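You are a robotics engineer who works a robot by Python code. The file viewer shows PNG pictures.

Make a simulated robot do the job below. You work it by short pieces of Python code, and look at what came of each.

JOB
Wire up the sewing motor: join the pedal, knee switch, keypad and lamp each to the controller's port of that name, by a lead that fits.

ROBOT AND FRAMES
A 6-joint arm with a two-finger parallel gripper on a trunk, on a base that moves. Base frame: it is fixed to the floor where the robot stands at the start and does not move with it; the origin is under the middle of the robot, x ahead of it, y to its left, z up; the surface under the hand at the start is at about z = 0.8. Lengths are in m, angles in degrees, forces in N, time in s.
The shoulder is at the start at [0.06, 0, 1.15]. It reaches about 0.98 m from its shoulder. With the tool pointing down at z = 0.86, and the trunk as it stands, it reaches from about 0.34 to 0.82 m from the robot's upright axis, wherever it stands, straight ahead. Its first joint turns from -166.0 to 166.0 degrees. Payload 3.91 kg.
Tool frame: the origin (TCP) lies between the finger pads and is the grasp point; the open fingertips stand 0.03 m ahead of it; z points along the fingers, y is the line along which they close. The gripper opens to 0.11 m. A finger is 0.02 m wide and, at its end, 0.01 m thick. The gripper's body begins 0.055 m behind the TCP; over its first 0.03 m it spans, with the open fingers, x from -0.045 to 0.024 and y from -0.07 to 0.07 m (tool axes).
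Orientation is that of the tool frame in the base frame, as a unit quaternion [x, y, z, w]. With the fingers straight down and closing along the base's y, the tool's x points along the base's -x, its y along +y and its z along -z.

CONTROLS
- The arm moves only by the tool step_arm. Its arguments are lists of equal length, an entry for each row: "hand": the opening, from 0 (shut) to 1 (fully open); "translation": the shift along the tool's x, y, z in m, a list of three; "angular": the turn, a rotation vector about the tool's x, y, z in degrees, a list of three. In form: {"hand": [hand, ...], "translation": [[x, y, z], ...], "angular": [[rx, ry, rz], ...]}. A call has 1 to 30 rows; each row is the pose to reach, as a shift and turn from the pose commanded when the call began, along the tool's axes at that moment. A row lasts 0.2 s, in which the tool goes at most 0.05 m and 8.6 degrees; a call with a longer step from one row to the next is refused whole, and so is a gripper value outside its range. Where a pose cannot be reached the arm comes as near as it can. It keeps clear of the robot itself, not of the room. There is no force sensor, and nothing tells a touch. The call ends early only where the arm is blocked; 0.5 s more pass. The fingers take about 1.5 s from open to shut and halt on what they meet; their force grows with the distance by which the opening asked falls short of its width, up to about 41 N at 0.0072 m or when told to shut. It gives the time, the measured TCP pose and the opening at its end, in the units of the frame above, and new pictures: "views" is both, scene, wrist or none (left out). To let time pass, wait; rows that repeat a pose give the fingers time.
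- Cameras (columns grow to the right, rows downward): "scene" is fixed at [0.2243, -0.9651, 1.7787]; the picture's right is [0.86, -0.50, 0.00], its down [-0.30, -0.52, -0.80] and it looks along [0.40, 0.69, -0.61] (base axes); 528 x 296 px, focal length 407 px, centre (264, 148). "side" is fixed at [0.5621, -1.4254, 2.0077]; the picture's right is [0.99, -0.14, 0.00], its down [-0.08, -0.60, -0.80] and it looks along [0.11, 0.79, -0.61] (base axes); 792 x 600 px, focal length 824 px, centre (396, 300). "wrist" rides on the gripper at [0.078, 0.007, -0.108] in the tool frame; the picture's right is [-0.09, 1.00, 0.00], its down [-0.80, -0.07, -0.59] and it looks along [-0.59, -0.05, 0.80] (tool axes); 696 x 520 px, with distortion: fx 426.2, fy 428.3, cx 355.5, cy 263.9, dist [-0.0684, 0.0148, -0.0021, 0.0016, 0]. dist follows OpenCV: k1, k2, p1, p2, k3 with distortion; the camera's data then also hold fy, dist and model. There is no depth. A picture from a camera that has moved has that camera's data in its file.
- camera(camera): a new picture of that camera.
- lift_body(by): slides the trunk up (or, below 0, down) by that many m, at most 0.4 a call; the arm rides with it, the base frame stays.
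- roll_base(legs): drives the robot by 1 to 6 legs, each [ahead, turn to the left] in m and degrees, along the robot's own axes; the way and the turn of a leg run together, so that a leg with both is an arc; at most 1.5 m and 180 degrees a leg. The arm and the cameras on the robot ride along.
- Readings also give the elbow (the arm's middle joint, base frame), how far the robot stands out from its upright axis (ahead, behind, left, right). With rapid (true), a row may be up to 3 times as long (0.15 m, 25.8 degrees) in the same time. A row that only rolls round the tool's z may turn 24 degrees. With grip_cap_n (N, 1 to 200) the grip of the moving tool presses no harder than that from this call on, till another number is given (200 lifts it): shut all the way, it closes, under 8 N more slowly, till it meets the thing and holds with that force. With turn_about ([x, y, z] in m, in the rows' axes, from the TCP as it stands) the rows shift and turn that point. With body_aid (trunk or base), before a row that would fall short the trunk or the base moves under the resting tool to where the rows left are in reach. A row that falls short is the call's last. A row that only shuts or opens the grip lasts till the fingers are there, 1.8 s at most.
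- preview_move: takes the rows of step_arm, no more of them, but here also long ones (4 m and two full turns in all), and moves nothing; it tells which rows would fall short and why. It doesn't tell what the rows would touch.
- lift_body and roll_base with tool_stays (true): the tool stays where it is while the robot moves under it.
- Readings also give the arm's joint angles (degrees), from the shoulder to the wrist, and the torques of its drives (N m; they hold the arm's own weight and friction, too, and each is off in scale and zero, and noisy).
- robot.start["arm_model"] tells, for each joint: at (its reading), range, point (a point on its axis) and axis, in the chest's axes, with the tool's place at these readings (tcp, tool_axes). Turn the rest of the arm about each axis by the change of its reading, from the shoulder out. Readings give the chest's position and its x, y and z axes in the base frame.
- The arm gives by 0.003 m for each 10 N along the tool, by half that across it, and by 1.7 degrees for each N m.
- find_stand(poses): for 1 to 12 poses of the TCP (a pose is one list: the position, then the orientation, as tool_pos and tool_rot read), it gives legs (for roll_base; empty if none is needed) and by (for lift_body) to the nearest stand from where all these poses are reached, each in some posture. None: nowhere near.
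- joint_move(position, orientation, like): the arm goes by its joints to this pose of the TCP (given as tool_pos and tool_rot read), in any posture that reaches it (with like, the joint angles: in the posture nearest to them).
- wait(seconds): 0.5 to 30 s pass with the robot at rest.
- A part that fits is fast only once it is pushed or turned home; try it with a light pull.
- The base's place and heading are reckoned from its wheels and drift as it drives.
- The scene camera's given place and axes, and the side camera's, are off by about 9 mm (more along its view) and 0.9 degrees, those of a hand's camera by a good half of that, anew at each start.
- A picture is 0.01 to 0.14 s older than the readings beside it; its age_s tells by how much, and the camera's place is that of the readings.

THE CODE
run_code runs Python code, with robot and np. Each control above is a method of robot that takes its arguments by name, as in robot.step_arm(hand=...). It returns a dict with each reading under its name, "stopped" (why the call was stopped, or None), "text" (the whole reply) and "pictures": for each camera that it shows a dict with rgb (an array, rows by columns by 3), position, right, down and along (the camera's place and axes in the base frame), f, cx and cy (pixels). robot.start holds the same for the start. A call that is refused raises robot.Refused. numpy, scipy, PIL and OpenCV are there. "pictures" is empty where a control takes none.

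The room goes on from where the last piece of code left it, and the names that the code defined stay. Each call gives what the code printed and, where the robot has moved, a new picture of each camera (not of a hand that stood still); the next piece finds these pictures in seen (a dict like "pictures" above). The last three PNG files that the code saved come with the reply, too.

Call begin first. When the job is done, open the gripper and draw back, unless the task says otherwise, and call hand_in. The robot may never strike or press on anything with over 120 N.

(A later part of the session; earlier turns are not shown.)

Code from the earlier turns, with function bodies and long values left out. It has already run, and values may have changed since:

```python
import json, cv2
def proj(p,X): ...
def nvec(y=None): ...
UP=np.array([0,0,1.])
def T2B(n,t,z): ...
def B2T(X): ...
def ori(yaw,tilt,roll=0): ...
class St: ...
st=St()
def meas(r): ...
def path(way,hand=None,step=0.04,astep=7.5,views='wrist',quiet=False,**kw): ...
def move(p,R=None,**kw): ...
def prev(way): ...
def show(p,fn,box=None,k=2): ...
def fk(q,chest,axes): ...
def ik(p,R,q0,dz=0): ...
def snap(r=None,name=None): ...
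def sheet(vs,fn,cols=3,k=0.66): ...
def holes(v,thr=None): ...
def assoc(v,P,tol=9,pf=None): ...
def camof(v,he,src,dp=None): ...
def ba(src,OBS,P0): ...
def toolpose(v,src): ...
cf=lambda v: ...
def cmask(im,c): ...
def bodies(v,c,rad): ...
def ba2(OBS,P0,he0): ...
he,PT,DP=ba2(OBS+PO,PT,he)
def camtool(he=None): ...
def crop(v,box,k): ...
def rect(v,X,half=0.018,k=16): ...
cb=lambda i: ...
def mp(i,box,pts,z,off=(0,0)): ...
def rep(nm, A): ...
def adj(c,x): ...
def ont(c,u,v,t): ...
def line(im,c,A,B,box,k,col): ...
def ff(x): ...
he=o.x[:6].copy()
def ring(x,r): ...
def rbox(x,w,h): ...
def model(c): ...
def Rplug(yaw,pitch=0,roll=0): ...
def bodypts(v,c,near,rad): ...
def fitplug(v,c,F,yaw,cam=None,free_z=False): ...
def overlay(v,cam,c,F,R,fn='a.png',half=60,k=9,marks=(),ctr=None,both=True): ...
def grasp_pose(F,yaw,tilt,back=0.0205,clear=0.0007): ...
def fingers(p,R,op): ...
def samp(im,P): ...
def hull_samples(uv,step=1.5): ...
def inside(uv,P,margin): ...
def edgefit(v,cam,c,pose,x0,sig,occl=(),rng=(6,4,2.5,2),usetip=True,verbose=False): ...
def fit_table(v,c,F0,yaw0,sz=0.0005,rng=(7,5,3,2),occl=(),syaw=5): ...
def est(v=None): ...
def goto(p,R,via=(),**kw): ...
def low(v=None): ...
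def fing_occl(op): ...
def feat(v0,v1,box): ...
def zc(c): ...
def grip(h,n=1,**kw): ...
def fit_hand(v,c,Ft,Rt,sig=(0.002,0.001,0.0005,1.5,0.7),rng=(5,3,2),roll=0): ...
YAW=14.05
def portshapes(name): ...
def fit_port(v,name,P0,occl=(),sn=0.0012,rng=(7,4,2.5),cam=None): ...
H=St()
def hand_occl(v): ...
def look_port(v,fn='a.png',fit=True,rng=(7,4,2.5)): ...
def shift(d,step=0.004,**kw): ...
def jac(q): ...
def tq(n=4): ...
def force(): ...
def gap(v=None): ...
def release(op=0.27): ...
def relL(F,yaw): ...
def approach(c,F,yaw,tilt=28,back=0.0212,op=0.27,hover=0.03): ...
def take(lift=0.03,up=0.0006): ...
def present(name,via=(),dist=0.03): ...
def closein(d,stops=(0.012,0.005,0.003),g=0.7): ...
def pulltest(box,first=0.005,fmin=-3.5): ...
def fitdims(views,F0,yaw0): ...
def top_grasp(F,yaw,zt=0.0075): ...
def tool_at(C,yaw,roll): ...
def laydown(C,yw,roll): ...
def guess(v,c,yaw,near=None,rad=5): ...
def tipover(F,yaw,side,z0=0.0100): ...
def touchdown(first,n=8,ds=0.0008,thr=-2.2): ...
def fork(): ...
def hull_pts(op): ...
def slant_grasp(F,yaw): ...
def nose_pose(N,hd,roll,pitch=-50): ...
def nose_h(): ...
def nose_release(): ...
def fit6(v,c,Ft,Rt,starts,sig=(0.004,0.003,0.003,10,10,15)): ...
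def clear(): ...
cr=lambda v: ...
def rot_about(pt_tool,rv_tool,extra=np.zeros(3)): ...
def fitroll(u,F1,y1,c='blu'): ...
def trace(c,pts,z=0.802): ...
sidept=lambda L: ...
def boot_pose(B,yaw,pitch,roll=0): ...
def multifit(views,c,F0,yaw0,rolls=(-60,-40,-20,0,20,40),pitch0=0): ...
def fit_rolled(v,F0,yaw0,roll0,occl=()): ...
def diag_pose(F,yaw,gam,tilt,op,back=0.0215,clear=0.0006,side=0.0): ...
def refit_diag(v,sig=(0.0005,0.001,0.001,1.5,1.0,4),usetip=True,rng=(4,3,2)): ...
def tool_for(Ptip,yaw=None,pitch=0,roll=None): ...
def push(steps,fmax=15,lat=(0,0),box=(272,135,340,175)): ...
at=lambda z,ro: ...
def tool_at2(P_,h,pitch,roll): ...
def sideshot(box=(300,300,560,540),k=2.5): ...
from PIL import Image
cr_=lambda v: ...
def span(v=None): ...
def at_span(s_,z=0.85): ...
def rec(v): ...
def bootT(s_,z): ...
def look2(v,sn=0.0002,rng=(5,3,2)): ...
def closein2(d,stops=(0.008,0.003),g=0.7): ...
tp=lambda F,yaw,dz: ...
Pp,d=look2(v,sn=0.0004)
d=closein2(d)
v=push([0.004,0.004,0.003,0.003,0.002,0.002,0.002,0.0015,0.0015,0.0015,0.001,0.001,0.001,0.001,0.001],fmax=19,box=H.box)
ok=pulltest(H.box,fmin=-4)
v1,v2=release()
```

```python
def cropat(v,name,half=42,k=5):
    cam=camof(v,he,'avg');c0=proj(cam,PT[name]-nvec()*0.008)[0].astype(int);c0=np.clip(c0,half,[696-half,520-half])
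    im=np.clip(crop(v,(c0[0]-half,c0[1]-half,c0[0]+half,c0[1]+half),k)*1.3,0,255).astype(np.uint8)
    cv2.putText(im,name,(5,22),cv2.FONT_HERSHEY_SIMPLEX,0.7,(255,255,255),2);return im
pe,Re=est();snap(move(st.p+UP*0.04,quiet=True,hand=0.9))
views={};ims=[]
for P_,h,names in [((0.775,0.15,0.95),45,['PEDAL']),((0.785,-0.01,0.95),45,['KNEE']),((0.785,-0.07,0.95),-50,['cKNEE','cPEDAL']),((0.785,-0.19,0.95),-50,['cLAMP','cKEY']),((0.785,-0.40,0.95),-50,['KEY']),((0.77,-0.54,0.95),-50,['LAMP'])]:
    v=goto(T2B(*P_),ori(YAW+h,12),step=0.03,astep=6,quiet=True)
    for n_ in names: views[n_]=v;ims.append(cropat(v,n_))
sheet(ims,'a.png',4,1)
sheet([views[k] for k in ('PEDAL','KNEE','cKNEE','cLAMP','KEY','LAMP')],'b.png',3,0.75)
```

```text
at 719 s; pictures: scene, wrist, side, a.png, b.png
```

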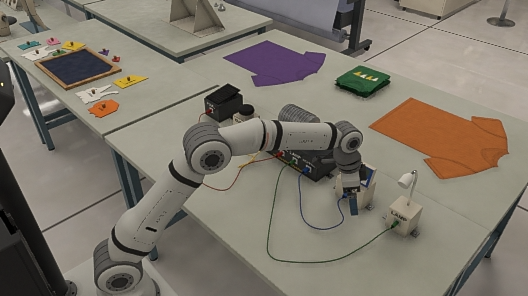

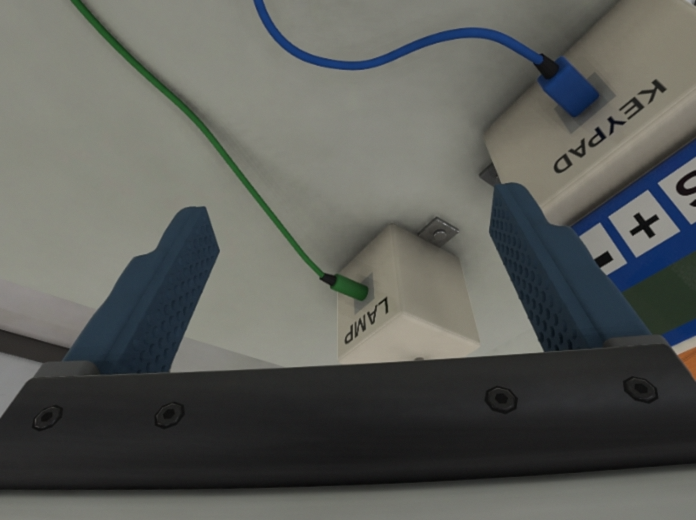

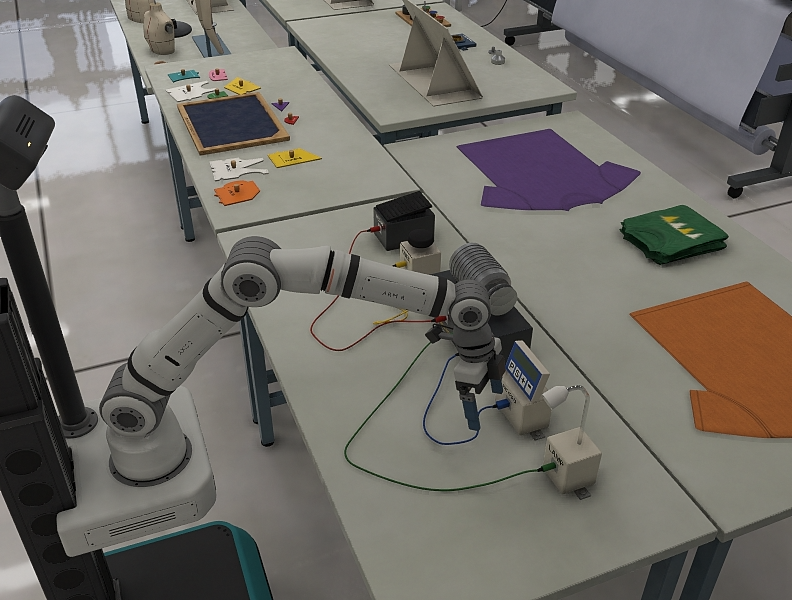

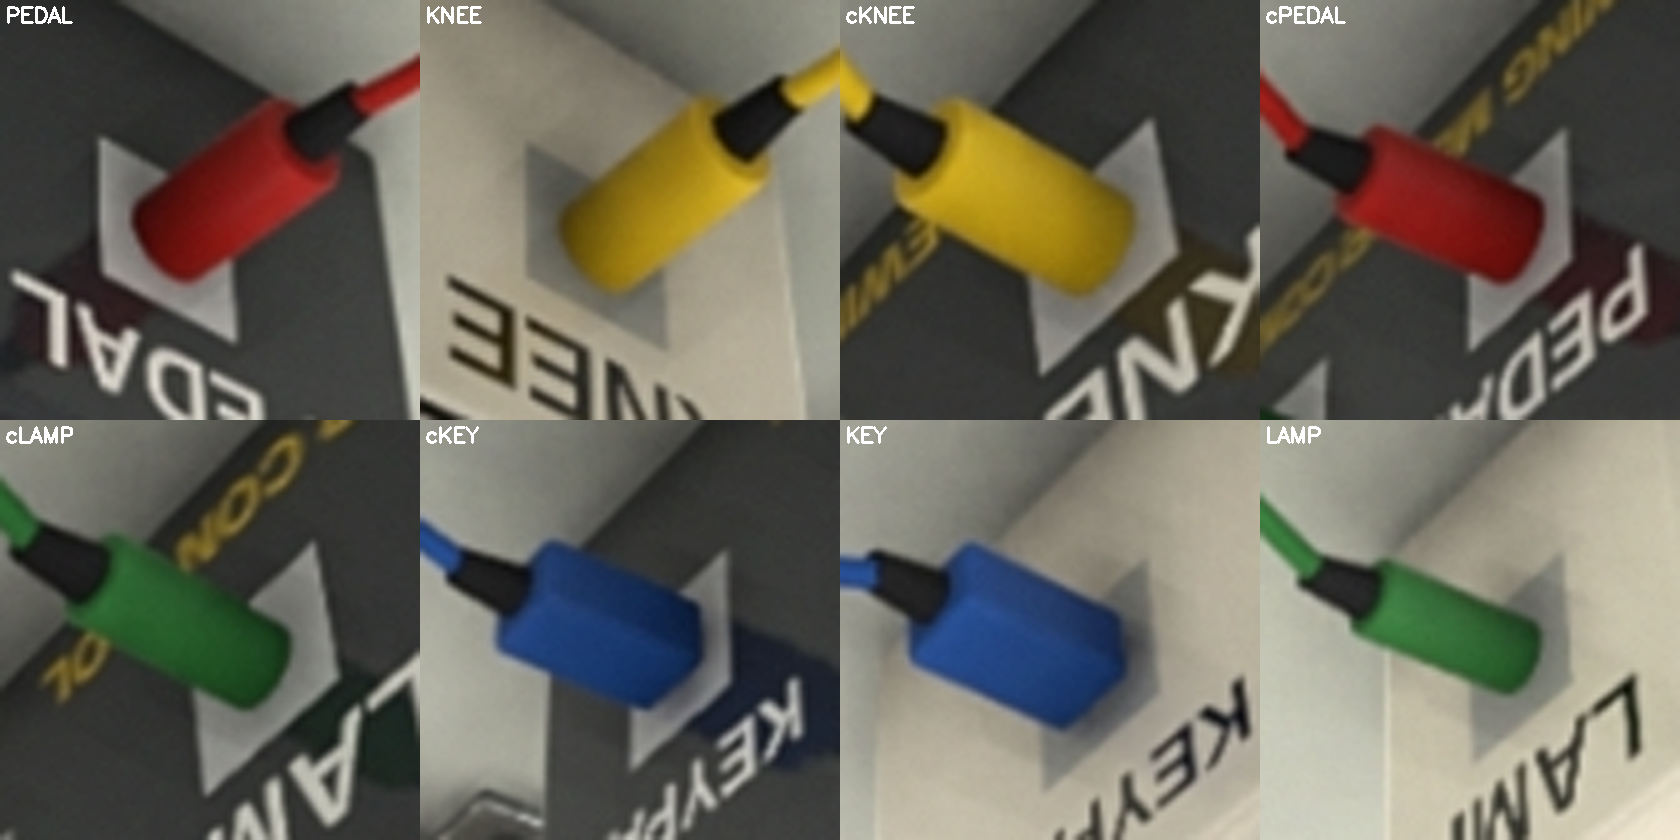

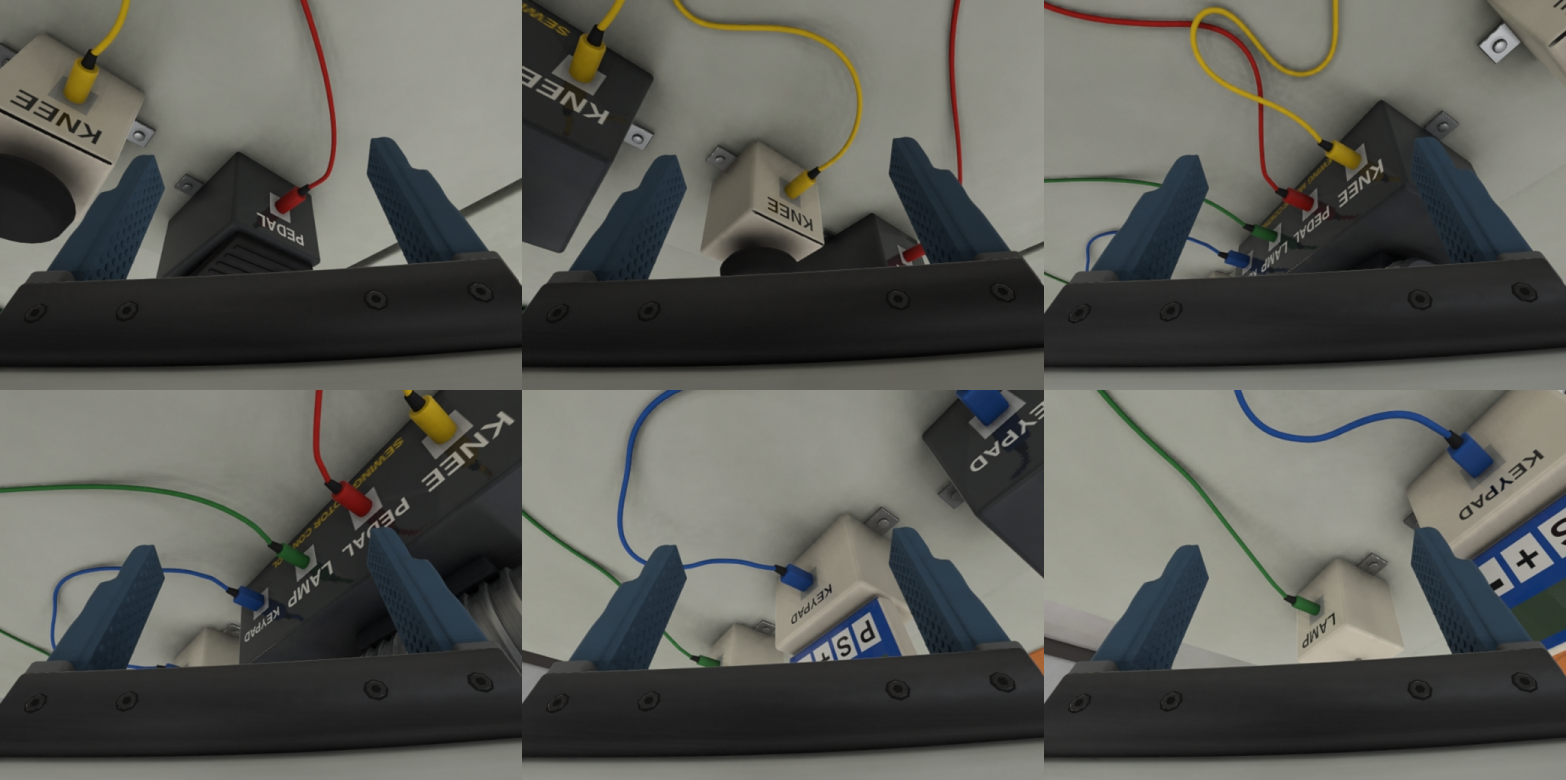

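```python
for name,c in [('PEDAL','red'),('KNEE','yel'),('cKNEE','yel'),('cPEDAL','red'),('cLAMP','grn'),('cKEY','bluf'),('KEY','bluf'),('LAMP','grn')]:
    u=views[name];cam=camof(u,he,'avg');Rp=Rplug(YAW)
    hullp=lambda P:[cv2.convexHull(proj(cam,P+model(c)[0]@Rp.T).astype(np.float32))[:,0]]
    Pp=PT[name].copy()
    try:
        for it in range(2): Pp,e,n=fit_port(u,name,Pp,hullp(Pp),sn=0.002,rng=(6,4,2.5) if it==0 else (3,2))
        x,e2,n2=edgefit(u,cam,c,lambda x:(Pp+Rp@x[:3],Rp),np.zeros(3),[0.004,0.0002,0.0002],rng=(5,3,2),usetip=False)
        print(name,'gap mm',round(-x[0]*1000,1),'res',round(e,2),round(e2,2))
    except Exception as ex: print(name,'fit failed',ex)
v=goto(T2B(0.58,-0.28,1.05),ori(YAW,10),via=[(T2B(0.68,-0.50,0.99),ori(YAW-35,10))],hand=1.0,step=0.035,astep=6)
r=robot.wait(seconds=3)
S=robot.camera(camera='side')['pictures']['side'];S0=robot.start['pictures']['side']
Image.fromarray(np.hstack([S0['rgb'],S['rgb']])).save('a.png')
```

```text
PEDAL gap mm 0.4 res 0.09 0.26
KNEE gap mm 0.3 res 0.06 0.43
cKNEE gap mm 0.2 res 0.07 0.41
cPEDAL gap mm 0.3 res 0.1 0.3
cLAMP gap mm 0.1 res 0.1 0.21
cKEY gap mm 1.1 res 0.12 0.15
KEY gap mm 0.4 res 0.11 0.25
LAMP gap mm 0.0 res 0.07 0.05
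at [ 0.5802 -0.2819  1.0487] err mm [-2.9387 -1.8397  2.5085] deg [-0.23 -0.37 -0.4 ] open 0.1099 q [3.5, -4.3, 0.0, 108.2, 0.6, 66.1, -4.7]
at 725 s; pictures: scene, wrist, side, a.png
```

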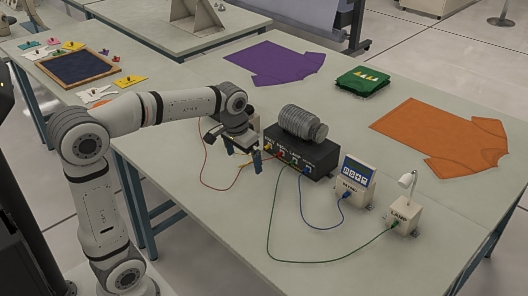

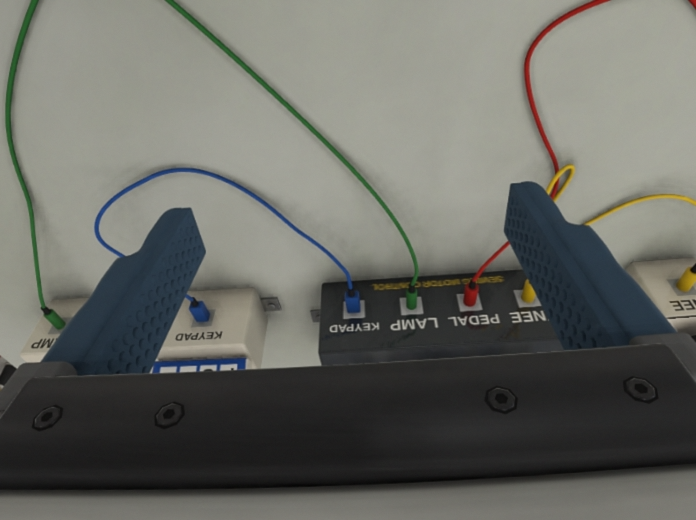

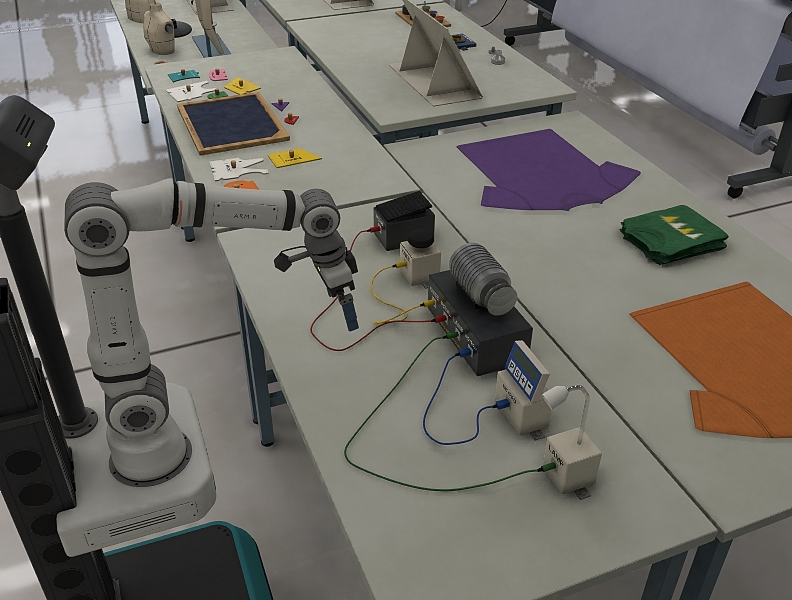

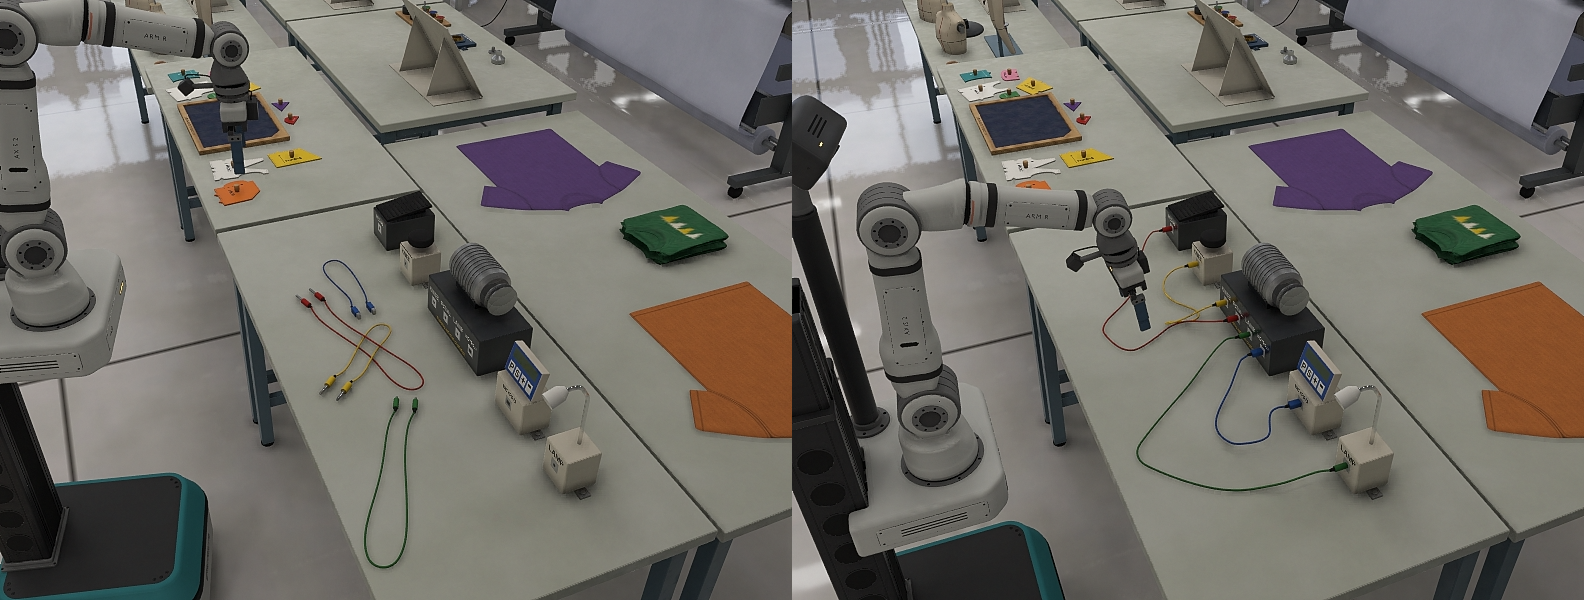

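```python
def gapfit(u,name,c):
    cam=camof(u,he,'avg');Rp=Rplug(YAW)
    hullp=lambda P:[cv2.convexHull(proj(cam,P+model(c)[0]@Rp.T).astype(np.float32))[:,0]]
    Pp=PT[name].copy()
    for it in range(2): Pp,e,n=fit_port(u,name,Pp,hullp(Pp),sn=0.002,rng=(6,4,2.5) if it==0 else (3,2))
    x,e2,n2=edgefit(u,cam,c,lambda x:(Pp+Rp@x[:3],Rp@Rplug(x[3],x[4],x[5])),np.zeros(6),[0.004,0.0003,0.0003,1.5,1.5,3],rng=(5,3,2),usetip=False)
    print(name,'gap mm',round(-x[0]*1000,2),'lat',(x[1:3]*1000).round(2),'ang',x[3:].round(1),'res',round(e,2),round(e2,2))
    return overlay(u,cam,c,Pp+Rp@x[:3],Rp@Rplug(x[3],x[4],x[5]),None,half=55,k=4,marks=[Pp+portshapes(name)[0]@Rp.T])
ims=[]
for P_,h in [((0.79,-0.29,0.94),-45),((0.79,-0.33,0.94),45)]:
    v=goto(T2B(*P_),ori(YAW+h,8),step=0.03,astep=6,quiet=True,hand=0.8);ims.append(gapfit(v,'cKEY','bluf'))
ims.append(gapfit(views['KEY'],'KEY','bluf'));ims.append(gapfit(views['cKEY'],'cKEY','bluf'))
sheet(ims,'a.png',2,1)
```

```text
cKEY gap mm 1.03 lat [-0.    0.01] ang [ 0.8 -0.1  0.5] res 0.07 0.25
cKEY gap mm 1.25 lat [0.01 0.01] ang [ 0.8  0.4 -1.5] res 0.07 0.21
KEY gap mm 0.39 lat [-0.03 -0.01] ang [ 0.6 -0.2  3. ] res 0.11 0.17
cKEY gap mm 1.09 lat [-0.05  0.03] ang [ 0.3 -0.1  1.6] res 0.12 0.13
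at 730 s; pictures: scene, wrist, side, a.png
```

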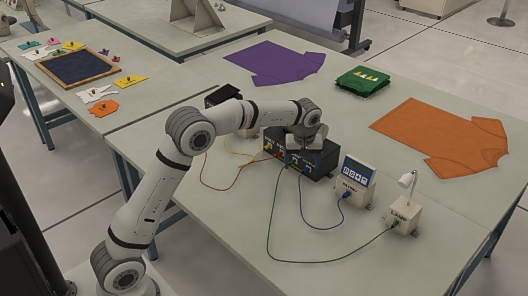

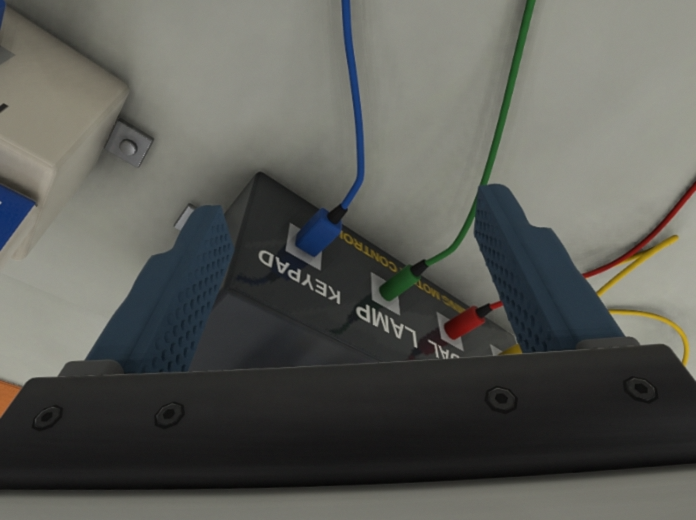

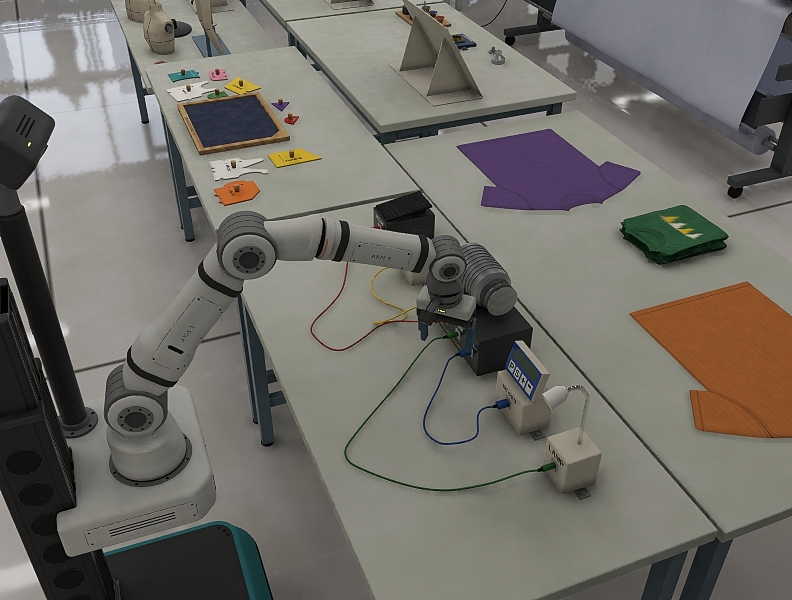

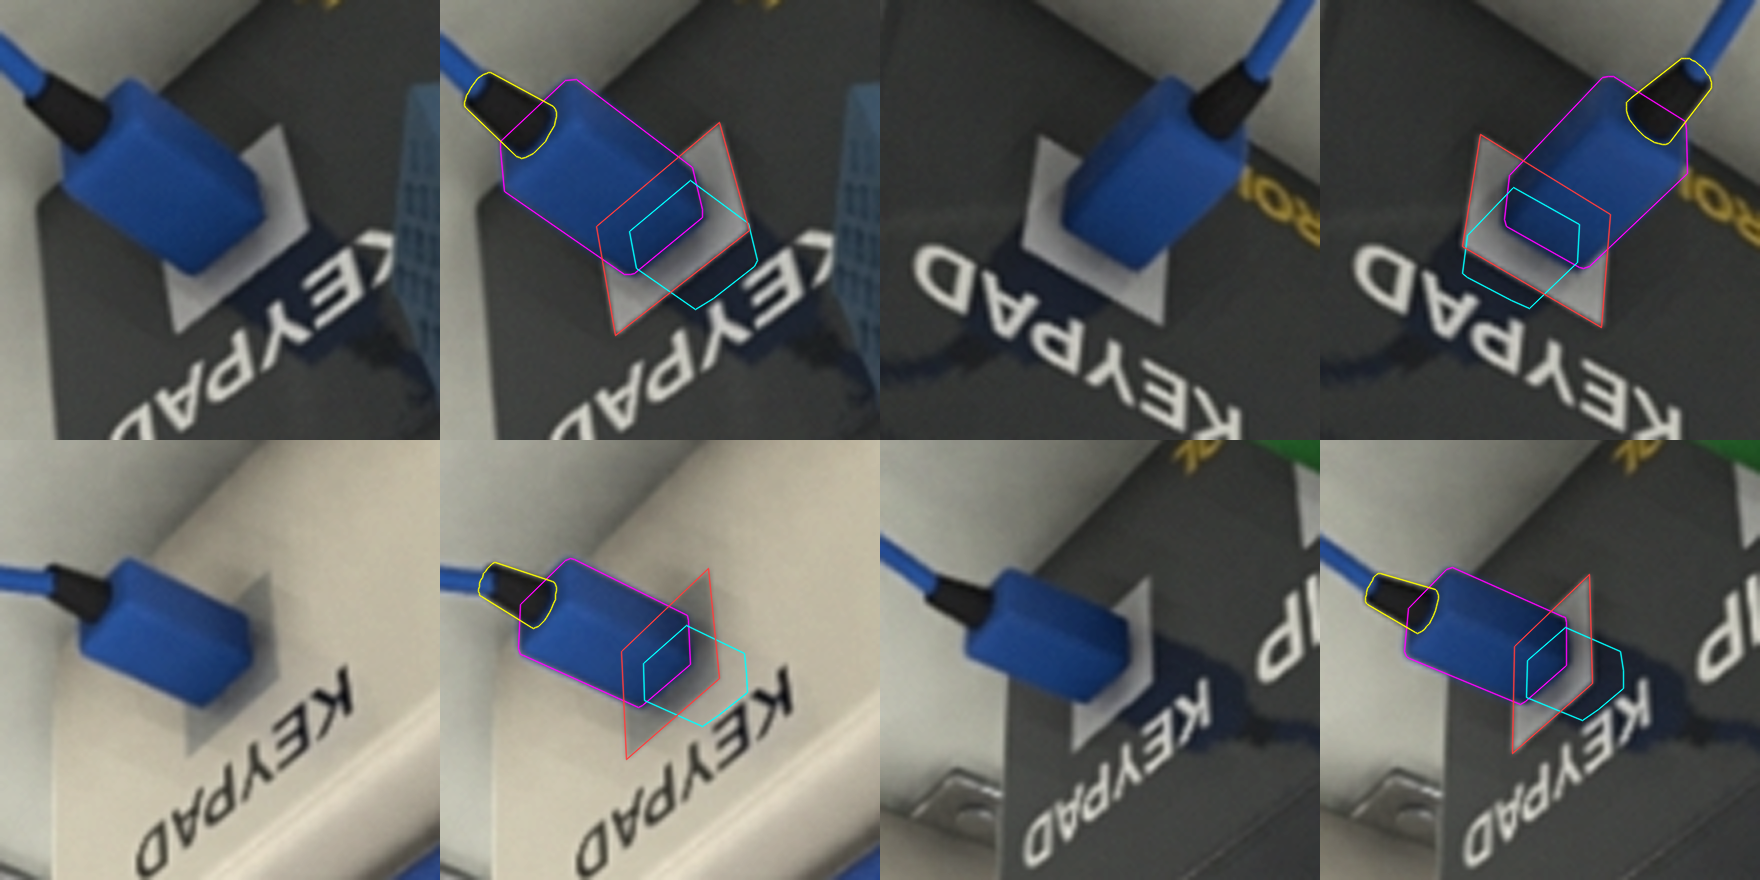

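```python
H.c='bluf';H.port='cKEY';H.roll=0;H.P=PT['cKEY'].copy();H.Ft=np.array([-0.0125,0,0.0355]);H.Rt=ori(0,28).T@Rplug(0)
Ft0=H.Ft.copy()
def tgt(F): 
    R=Rplug(YAW)@H.Rt.T;return F-R@Ft0,R
def fitF(v,F):
    cam=camof(v,he,'avg');Rp=Rplug(YAW)
    x,e,n=edgefit(v,cam,'bluf',lambda x:(F+Rp@x[:3],Rp),np.zeros(3),[0.0003,0.004,0.003],rng=(7,5,3,2),usetip=False)
    F=F+Rp@x[:3];pe,Re=est(v);print('F',B2T(F),'in tool',(Re.T@(F-pe)*1000).round(1),round(e,2),n)
    overlay(v,cam,'bluf',F,Rp,k=6,marks=fingers(pe,Re,v['open']));return F
F=PT['cKEY']-nvec()*0.001
p,R=tgt(F)
v=goto(p-R[:,2]*0.035-nvec()*0.005,R,via=[(T2B(0.77,-0.31,0.95),ori(YAW+10,18))],hand=0.27,step=0.015,astep=5);F=fitF(v,F)
p,R=tgt(F)
v=goto(p-R[:,2]*0.018-nvec()*0.002,R,step=0.006);F=fitF(v,F)
```

```text
at [ 0.8137 -0.2983  0.9015] err mm [-2.5149  2.7647  3.0585] deg [-0.12  0.07 -0.12] open 0.0292 q [4.0, 26.8, 0.0, 94.2, 4.7, 31.3, -8.2]
F [ 0.8607 -0.3017  0.8461] in tool [-15.6  -2.6  71.2] 0.34 79
at [ 0.8229 -0.3052  0.8883] err mm [-2.2236 -1.5287  4.1649] deg [-0.4  -0.03  0.19] open 0.0292 q [4.4, 28.9, 0.0, 93.4, 5.2, 29.7, -9.7]
F [ 0.8607 -0.3033  0.847 ] in tool [-14.2   1.5  54.4] 0.41 85
at 734 s; pictures: scene, wrist, side, a.png
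```

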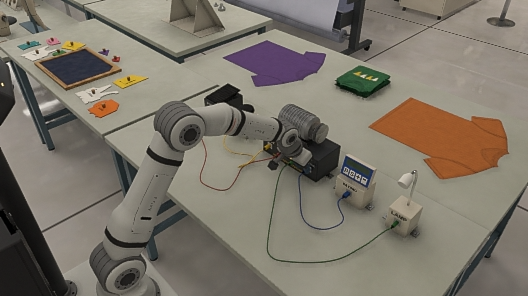

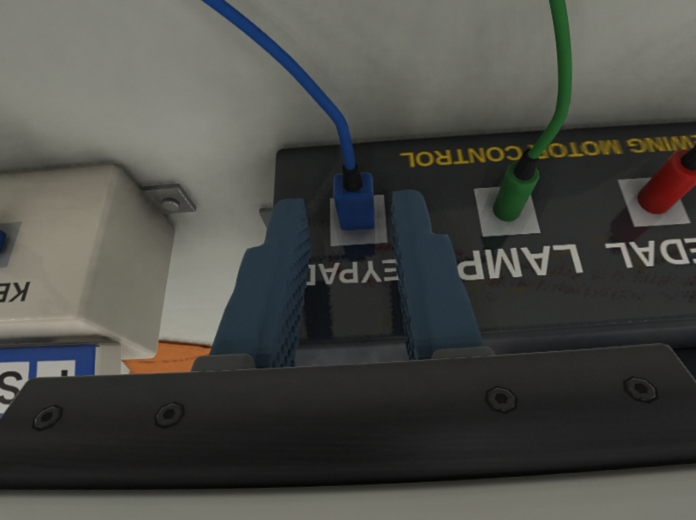

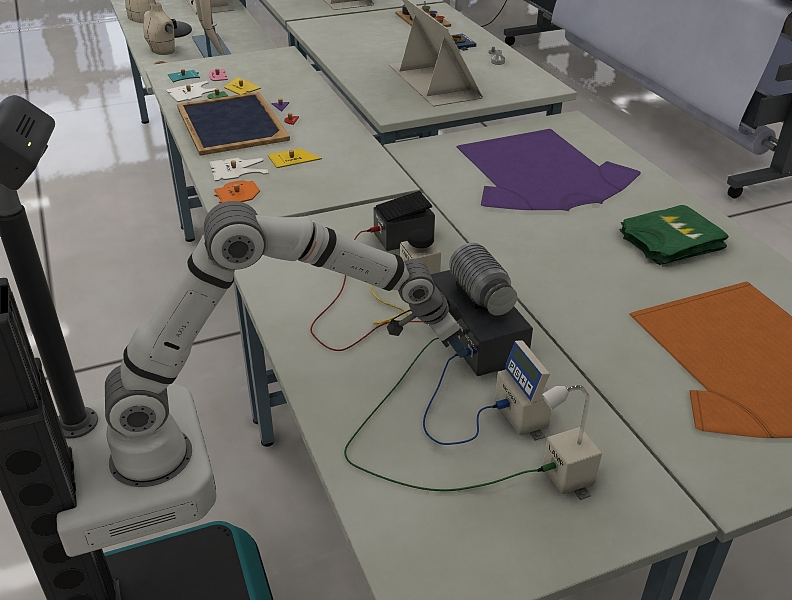

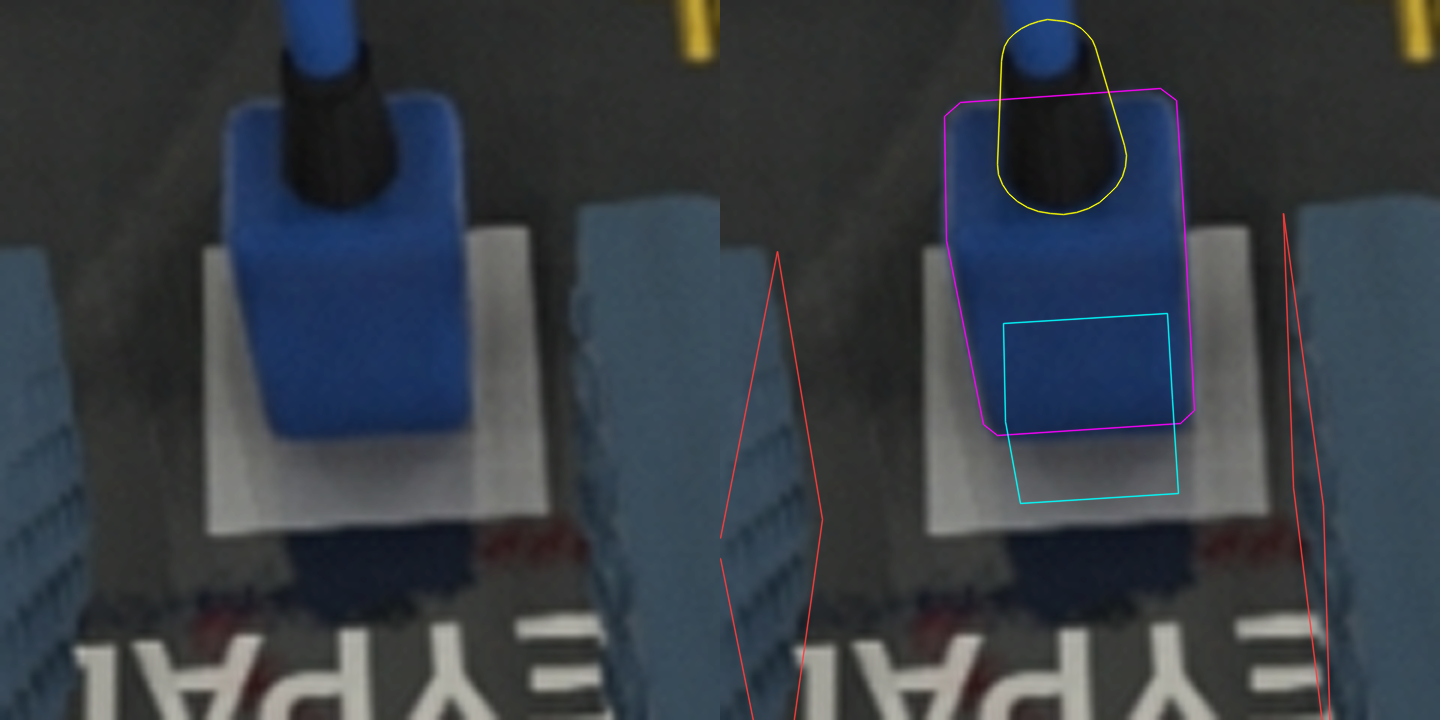

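```python
F=T2B(0.8607,-0.3025,0.8462)
p,R=tgt(F);v=goto(p,R,step=0.005);F=fitF(v,F)
for i in range(3):
    pe,Re=est();e_=Re.T@(F-pe)-Ft0
    if abs(e_[1])<0.0005 and np.linalg.norm(e_)<0.0018: break
    v=snap(move(st.p+Re@e_*0.7,quiet=True));F=fitF(v,F)
```

```text
at [ 0.8337 -0.3023  0.8711] err mm [-1.8418 -1.0101  3.5637] deg [-0.26  0.07 -0.15] open 0.0292 q [4.1, 31.3, 0.0, 92.1, 5.1, 28.9, -8.8]
F [ 0.8608 -0.3025  0.8466] in tool [-13.4   0.5  34.9] 0.44 89
at 735 s; pictures: scene, wrist, side, a.png
```

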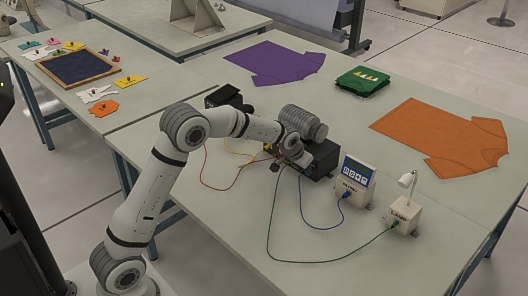

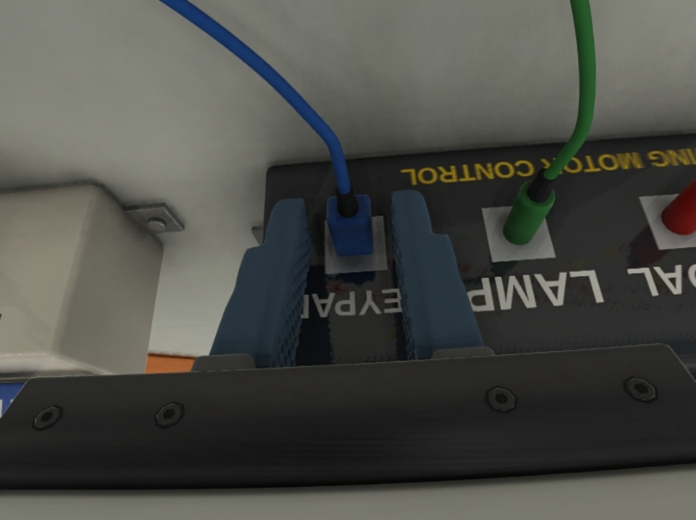

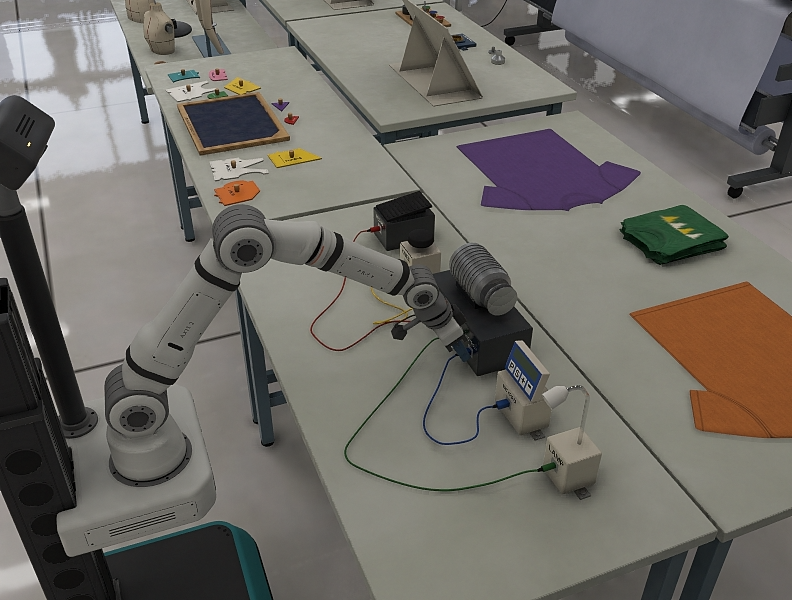

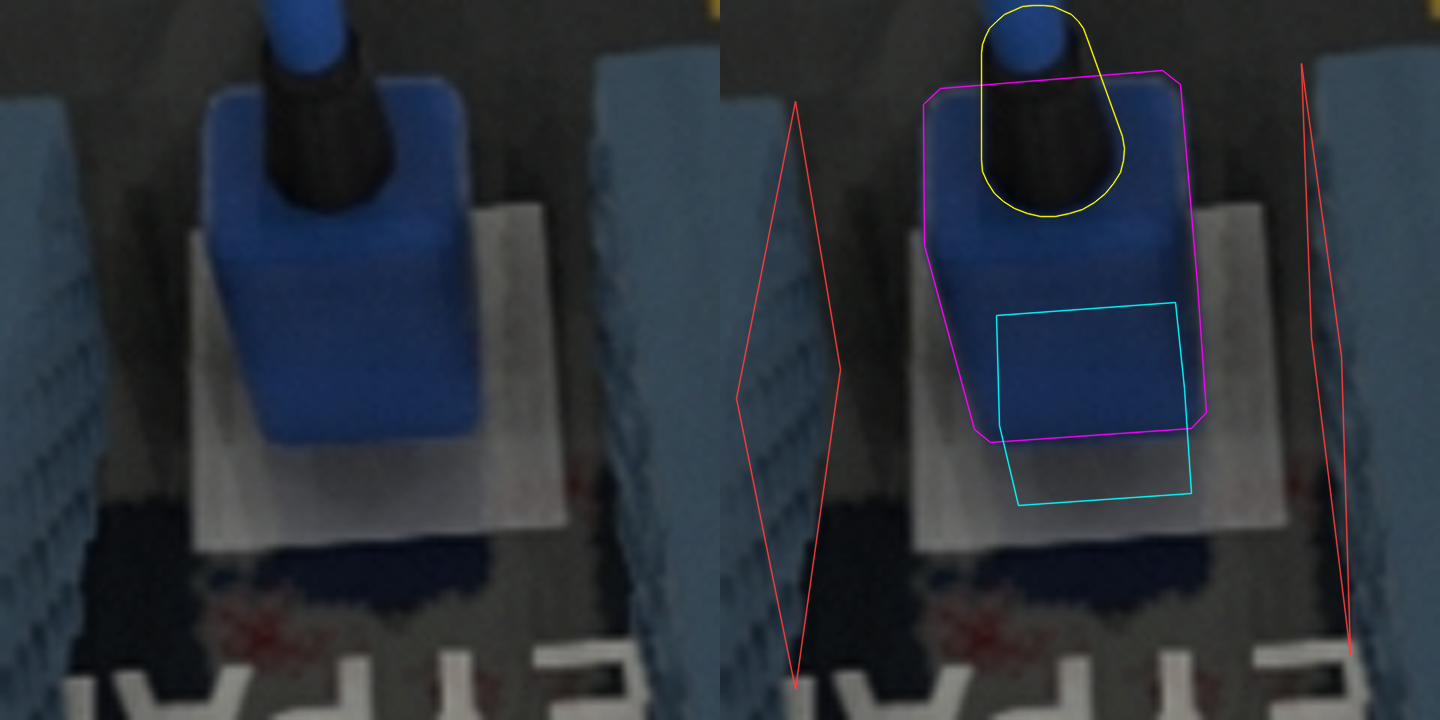

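```python
pe,Re=est();H.Ft=Re.T@(F-pe);H.Rt=Re.T@Rplug(YAW);H.P=F+nvec()*0.001
H.tq0=tq();H.p0=st.p.copy()
grip(0,grip_cap_n=12);v=grip(0,3,grip_cap_n=200);print('force after closing',force().round(1))
v=push([0.0015,0.0015,0.001,0.001,0.001,0.001,0.001,0.001,0.001],fmax=20,box=(465,255,610,310))
```

```text
opening 0.0146 None
opening 0.0139 None
force after closing [-0.4 -1.9  1.7]
cmd in 1.5 gap [-13.5  -0.3   0.2] force [ 4.1 -0.7  2.1] open 0.0139 px [ 0.06 -0.13]
cmd in 3.0 gap [-13.5  -0.4   0.1] force [ 9.1 -0.8 -0.2] open 0.0139 px [ 0.17 -0.33]
cmd in 4.0 gap [-13.6  -0.5   0.5] force [12.  -0.8  0.1] open 0.0139 px [ 0.23 -0.51]
cmd in 5.0 gap [-13.9  -0.4   0.4] force [16.3 -1.4 -0.4] open 0.0139 px [ 0.34 -0.78]
cmd in 6.0 gap [-12.9  -0.6   0.6] force [20.2 -1.1  0.3] open 0.0139 px [ 0.47 -1.05]
at 740 s; pictures: scene, wrist, side, a.png
```

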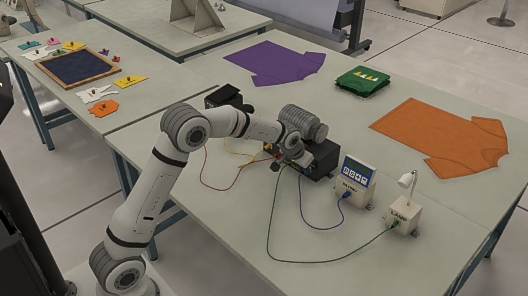

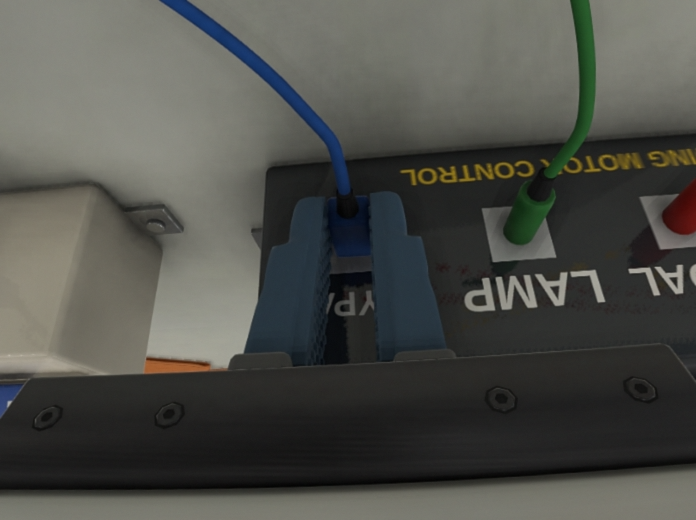

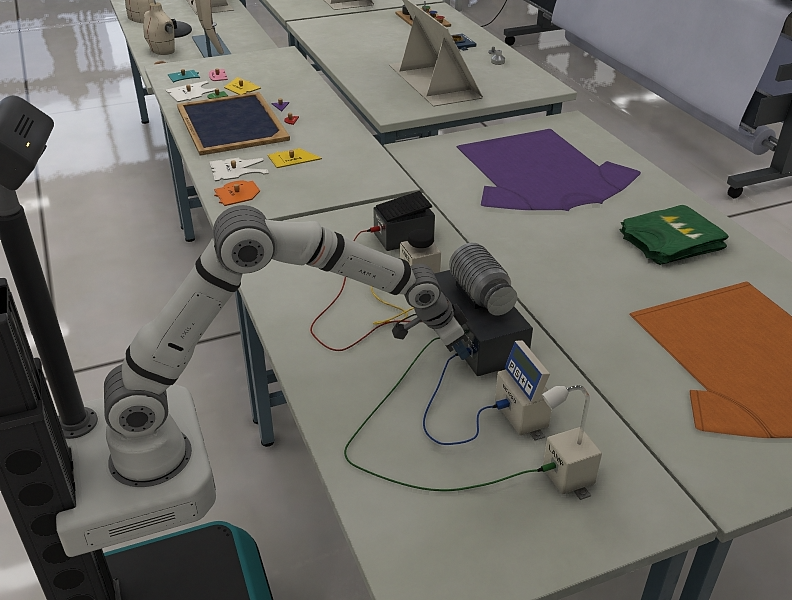

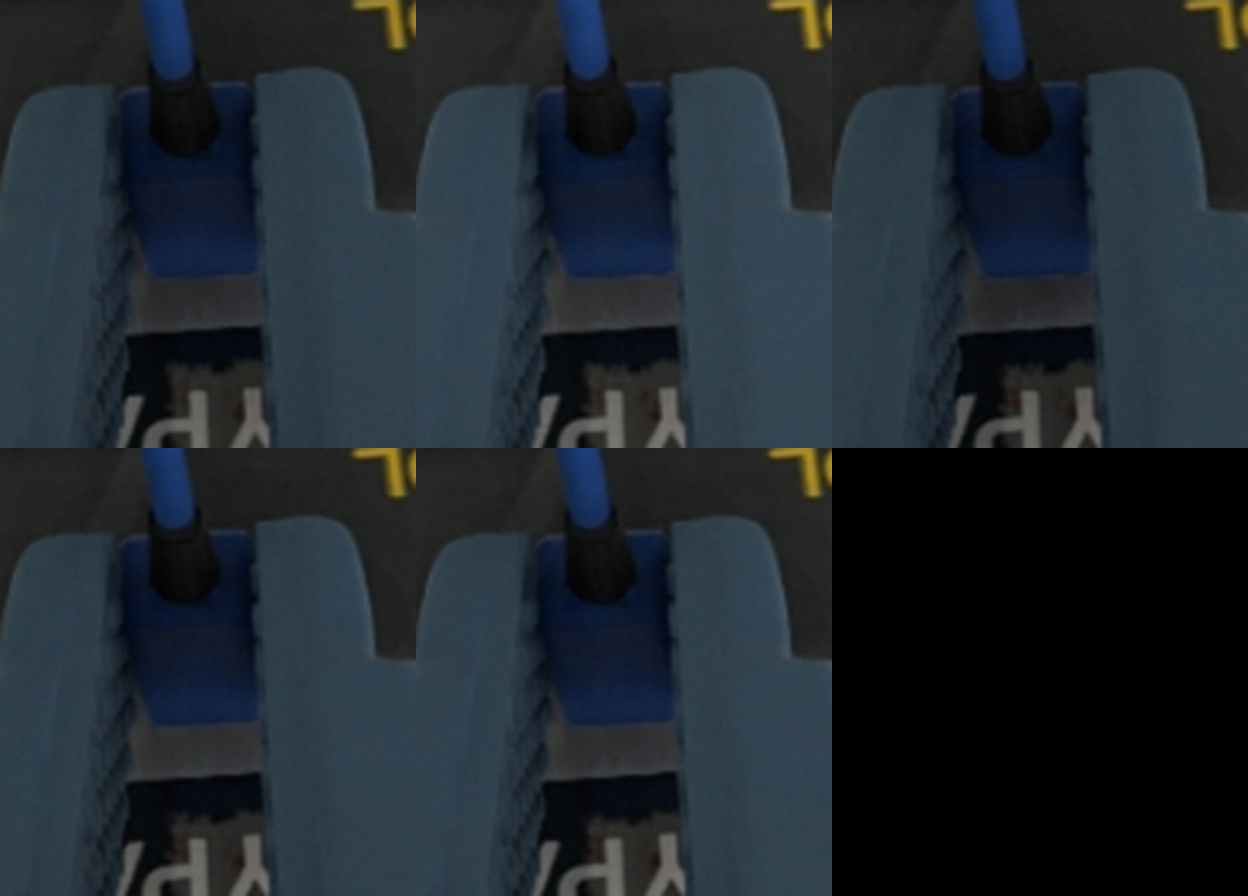

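```python
v=push([0.001,0.001],fmax=27,box=H.box)
ok=pulltest(H.box,first=0.007,fmin=-5)
v1,v2=release()
ims=[]
snap(move(st.p+UP*0.02,quiet=True))
for P_,h in [((0.79,-0.29,0.94),-45),((0.79,-0.33,0.94),45)]:
    v=goto(T2B(*P_),ori(YAW+h,8),step=0.03,astep=6,quiet=True,hand=0.8);ims.append(gapfit(v,'cKEY','bluf'))
ims.append(gapfit(v,'cLAMP','grn'));ims.append(gapfit(v,'cPEDAL','red'))
sheet(ims,'b.png',2,1)
```

```text
cmd in 7.0 gap [-12.9  -0.6   0.6] force [19.9 -1.2  0.1] open 0.0139 px [ 0.11 -0.2 ]
cmd in 8.0 gap [-13.   -0.7   0.8] force [24.6 -1.5 -0.2] open 0.0139 px [ 0.15 -0.27]
cmd 1.0 gap [-12.9  -1.    0.3] f [1.2 0.5 3.3] px [-0.16  0.35]
cmd 0.0 gap [-12.9  -1.    0.3] f [-1.5 -0.5  5.6] px [-0.27  0.54]
cmd -1.0 gap [-13.   -0.6   0.2] f [-3.   1.2  4.6] px [-0.35  0.72]
cmd -2.0 gap [-13.   -0.6   0.2] f [-2.4  1.2  3.6] px [-0.38  0.83]
cmd -3.0 gap [-12.5  -0.6   0.4] f [-6.9  1.4  3.1] px [-0.41  0.85]
held | then f [0.2 2.7 3.9] [-0.5   1.02]
opening 0.0298 None
cKEY gap mm 0.93 lat [-0.    0.01] ang [ 0.7 -0.2  1.3] res 0.06 0.26
cKEY gap mm 1.01 lat [0.07 0.03] ang [ 0.2  0.2 -1.4] res 0.05 0.26
cLAMP gap mm 0.43 lat [0.07 0.07] ang [-0.3 -0.4 -0.1] res 0.07 0.19
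cPEDAL gap mm 0.5 lat [ 0.03 -0.03] ang [-0.3 -0.6  0.4] res 0.08 0.35
at 754 s; pictures: scene, wrist, side, a.png, b.png
```

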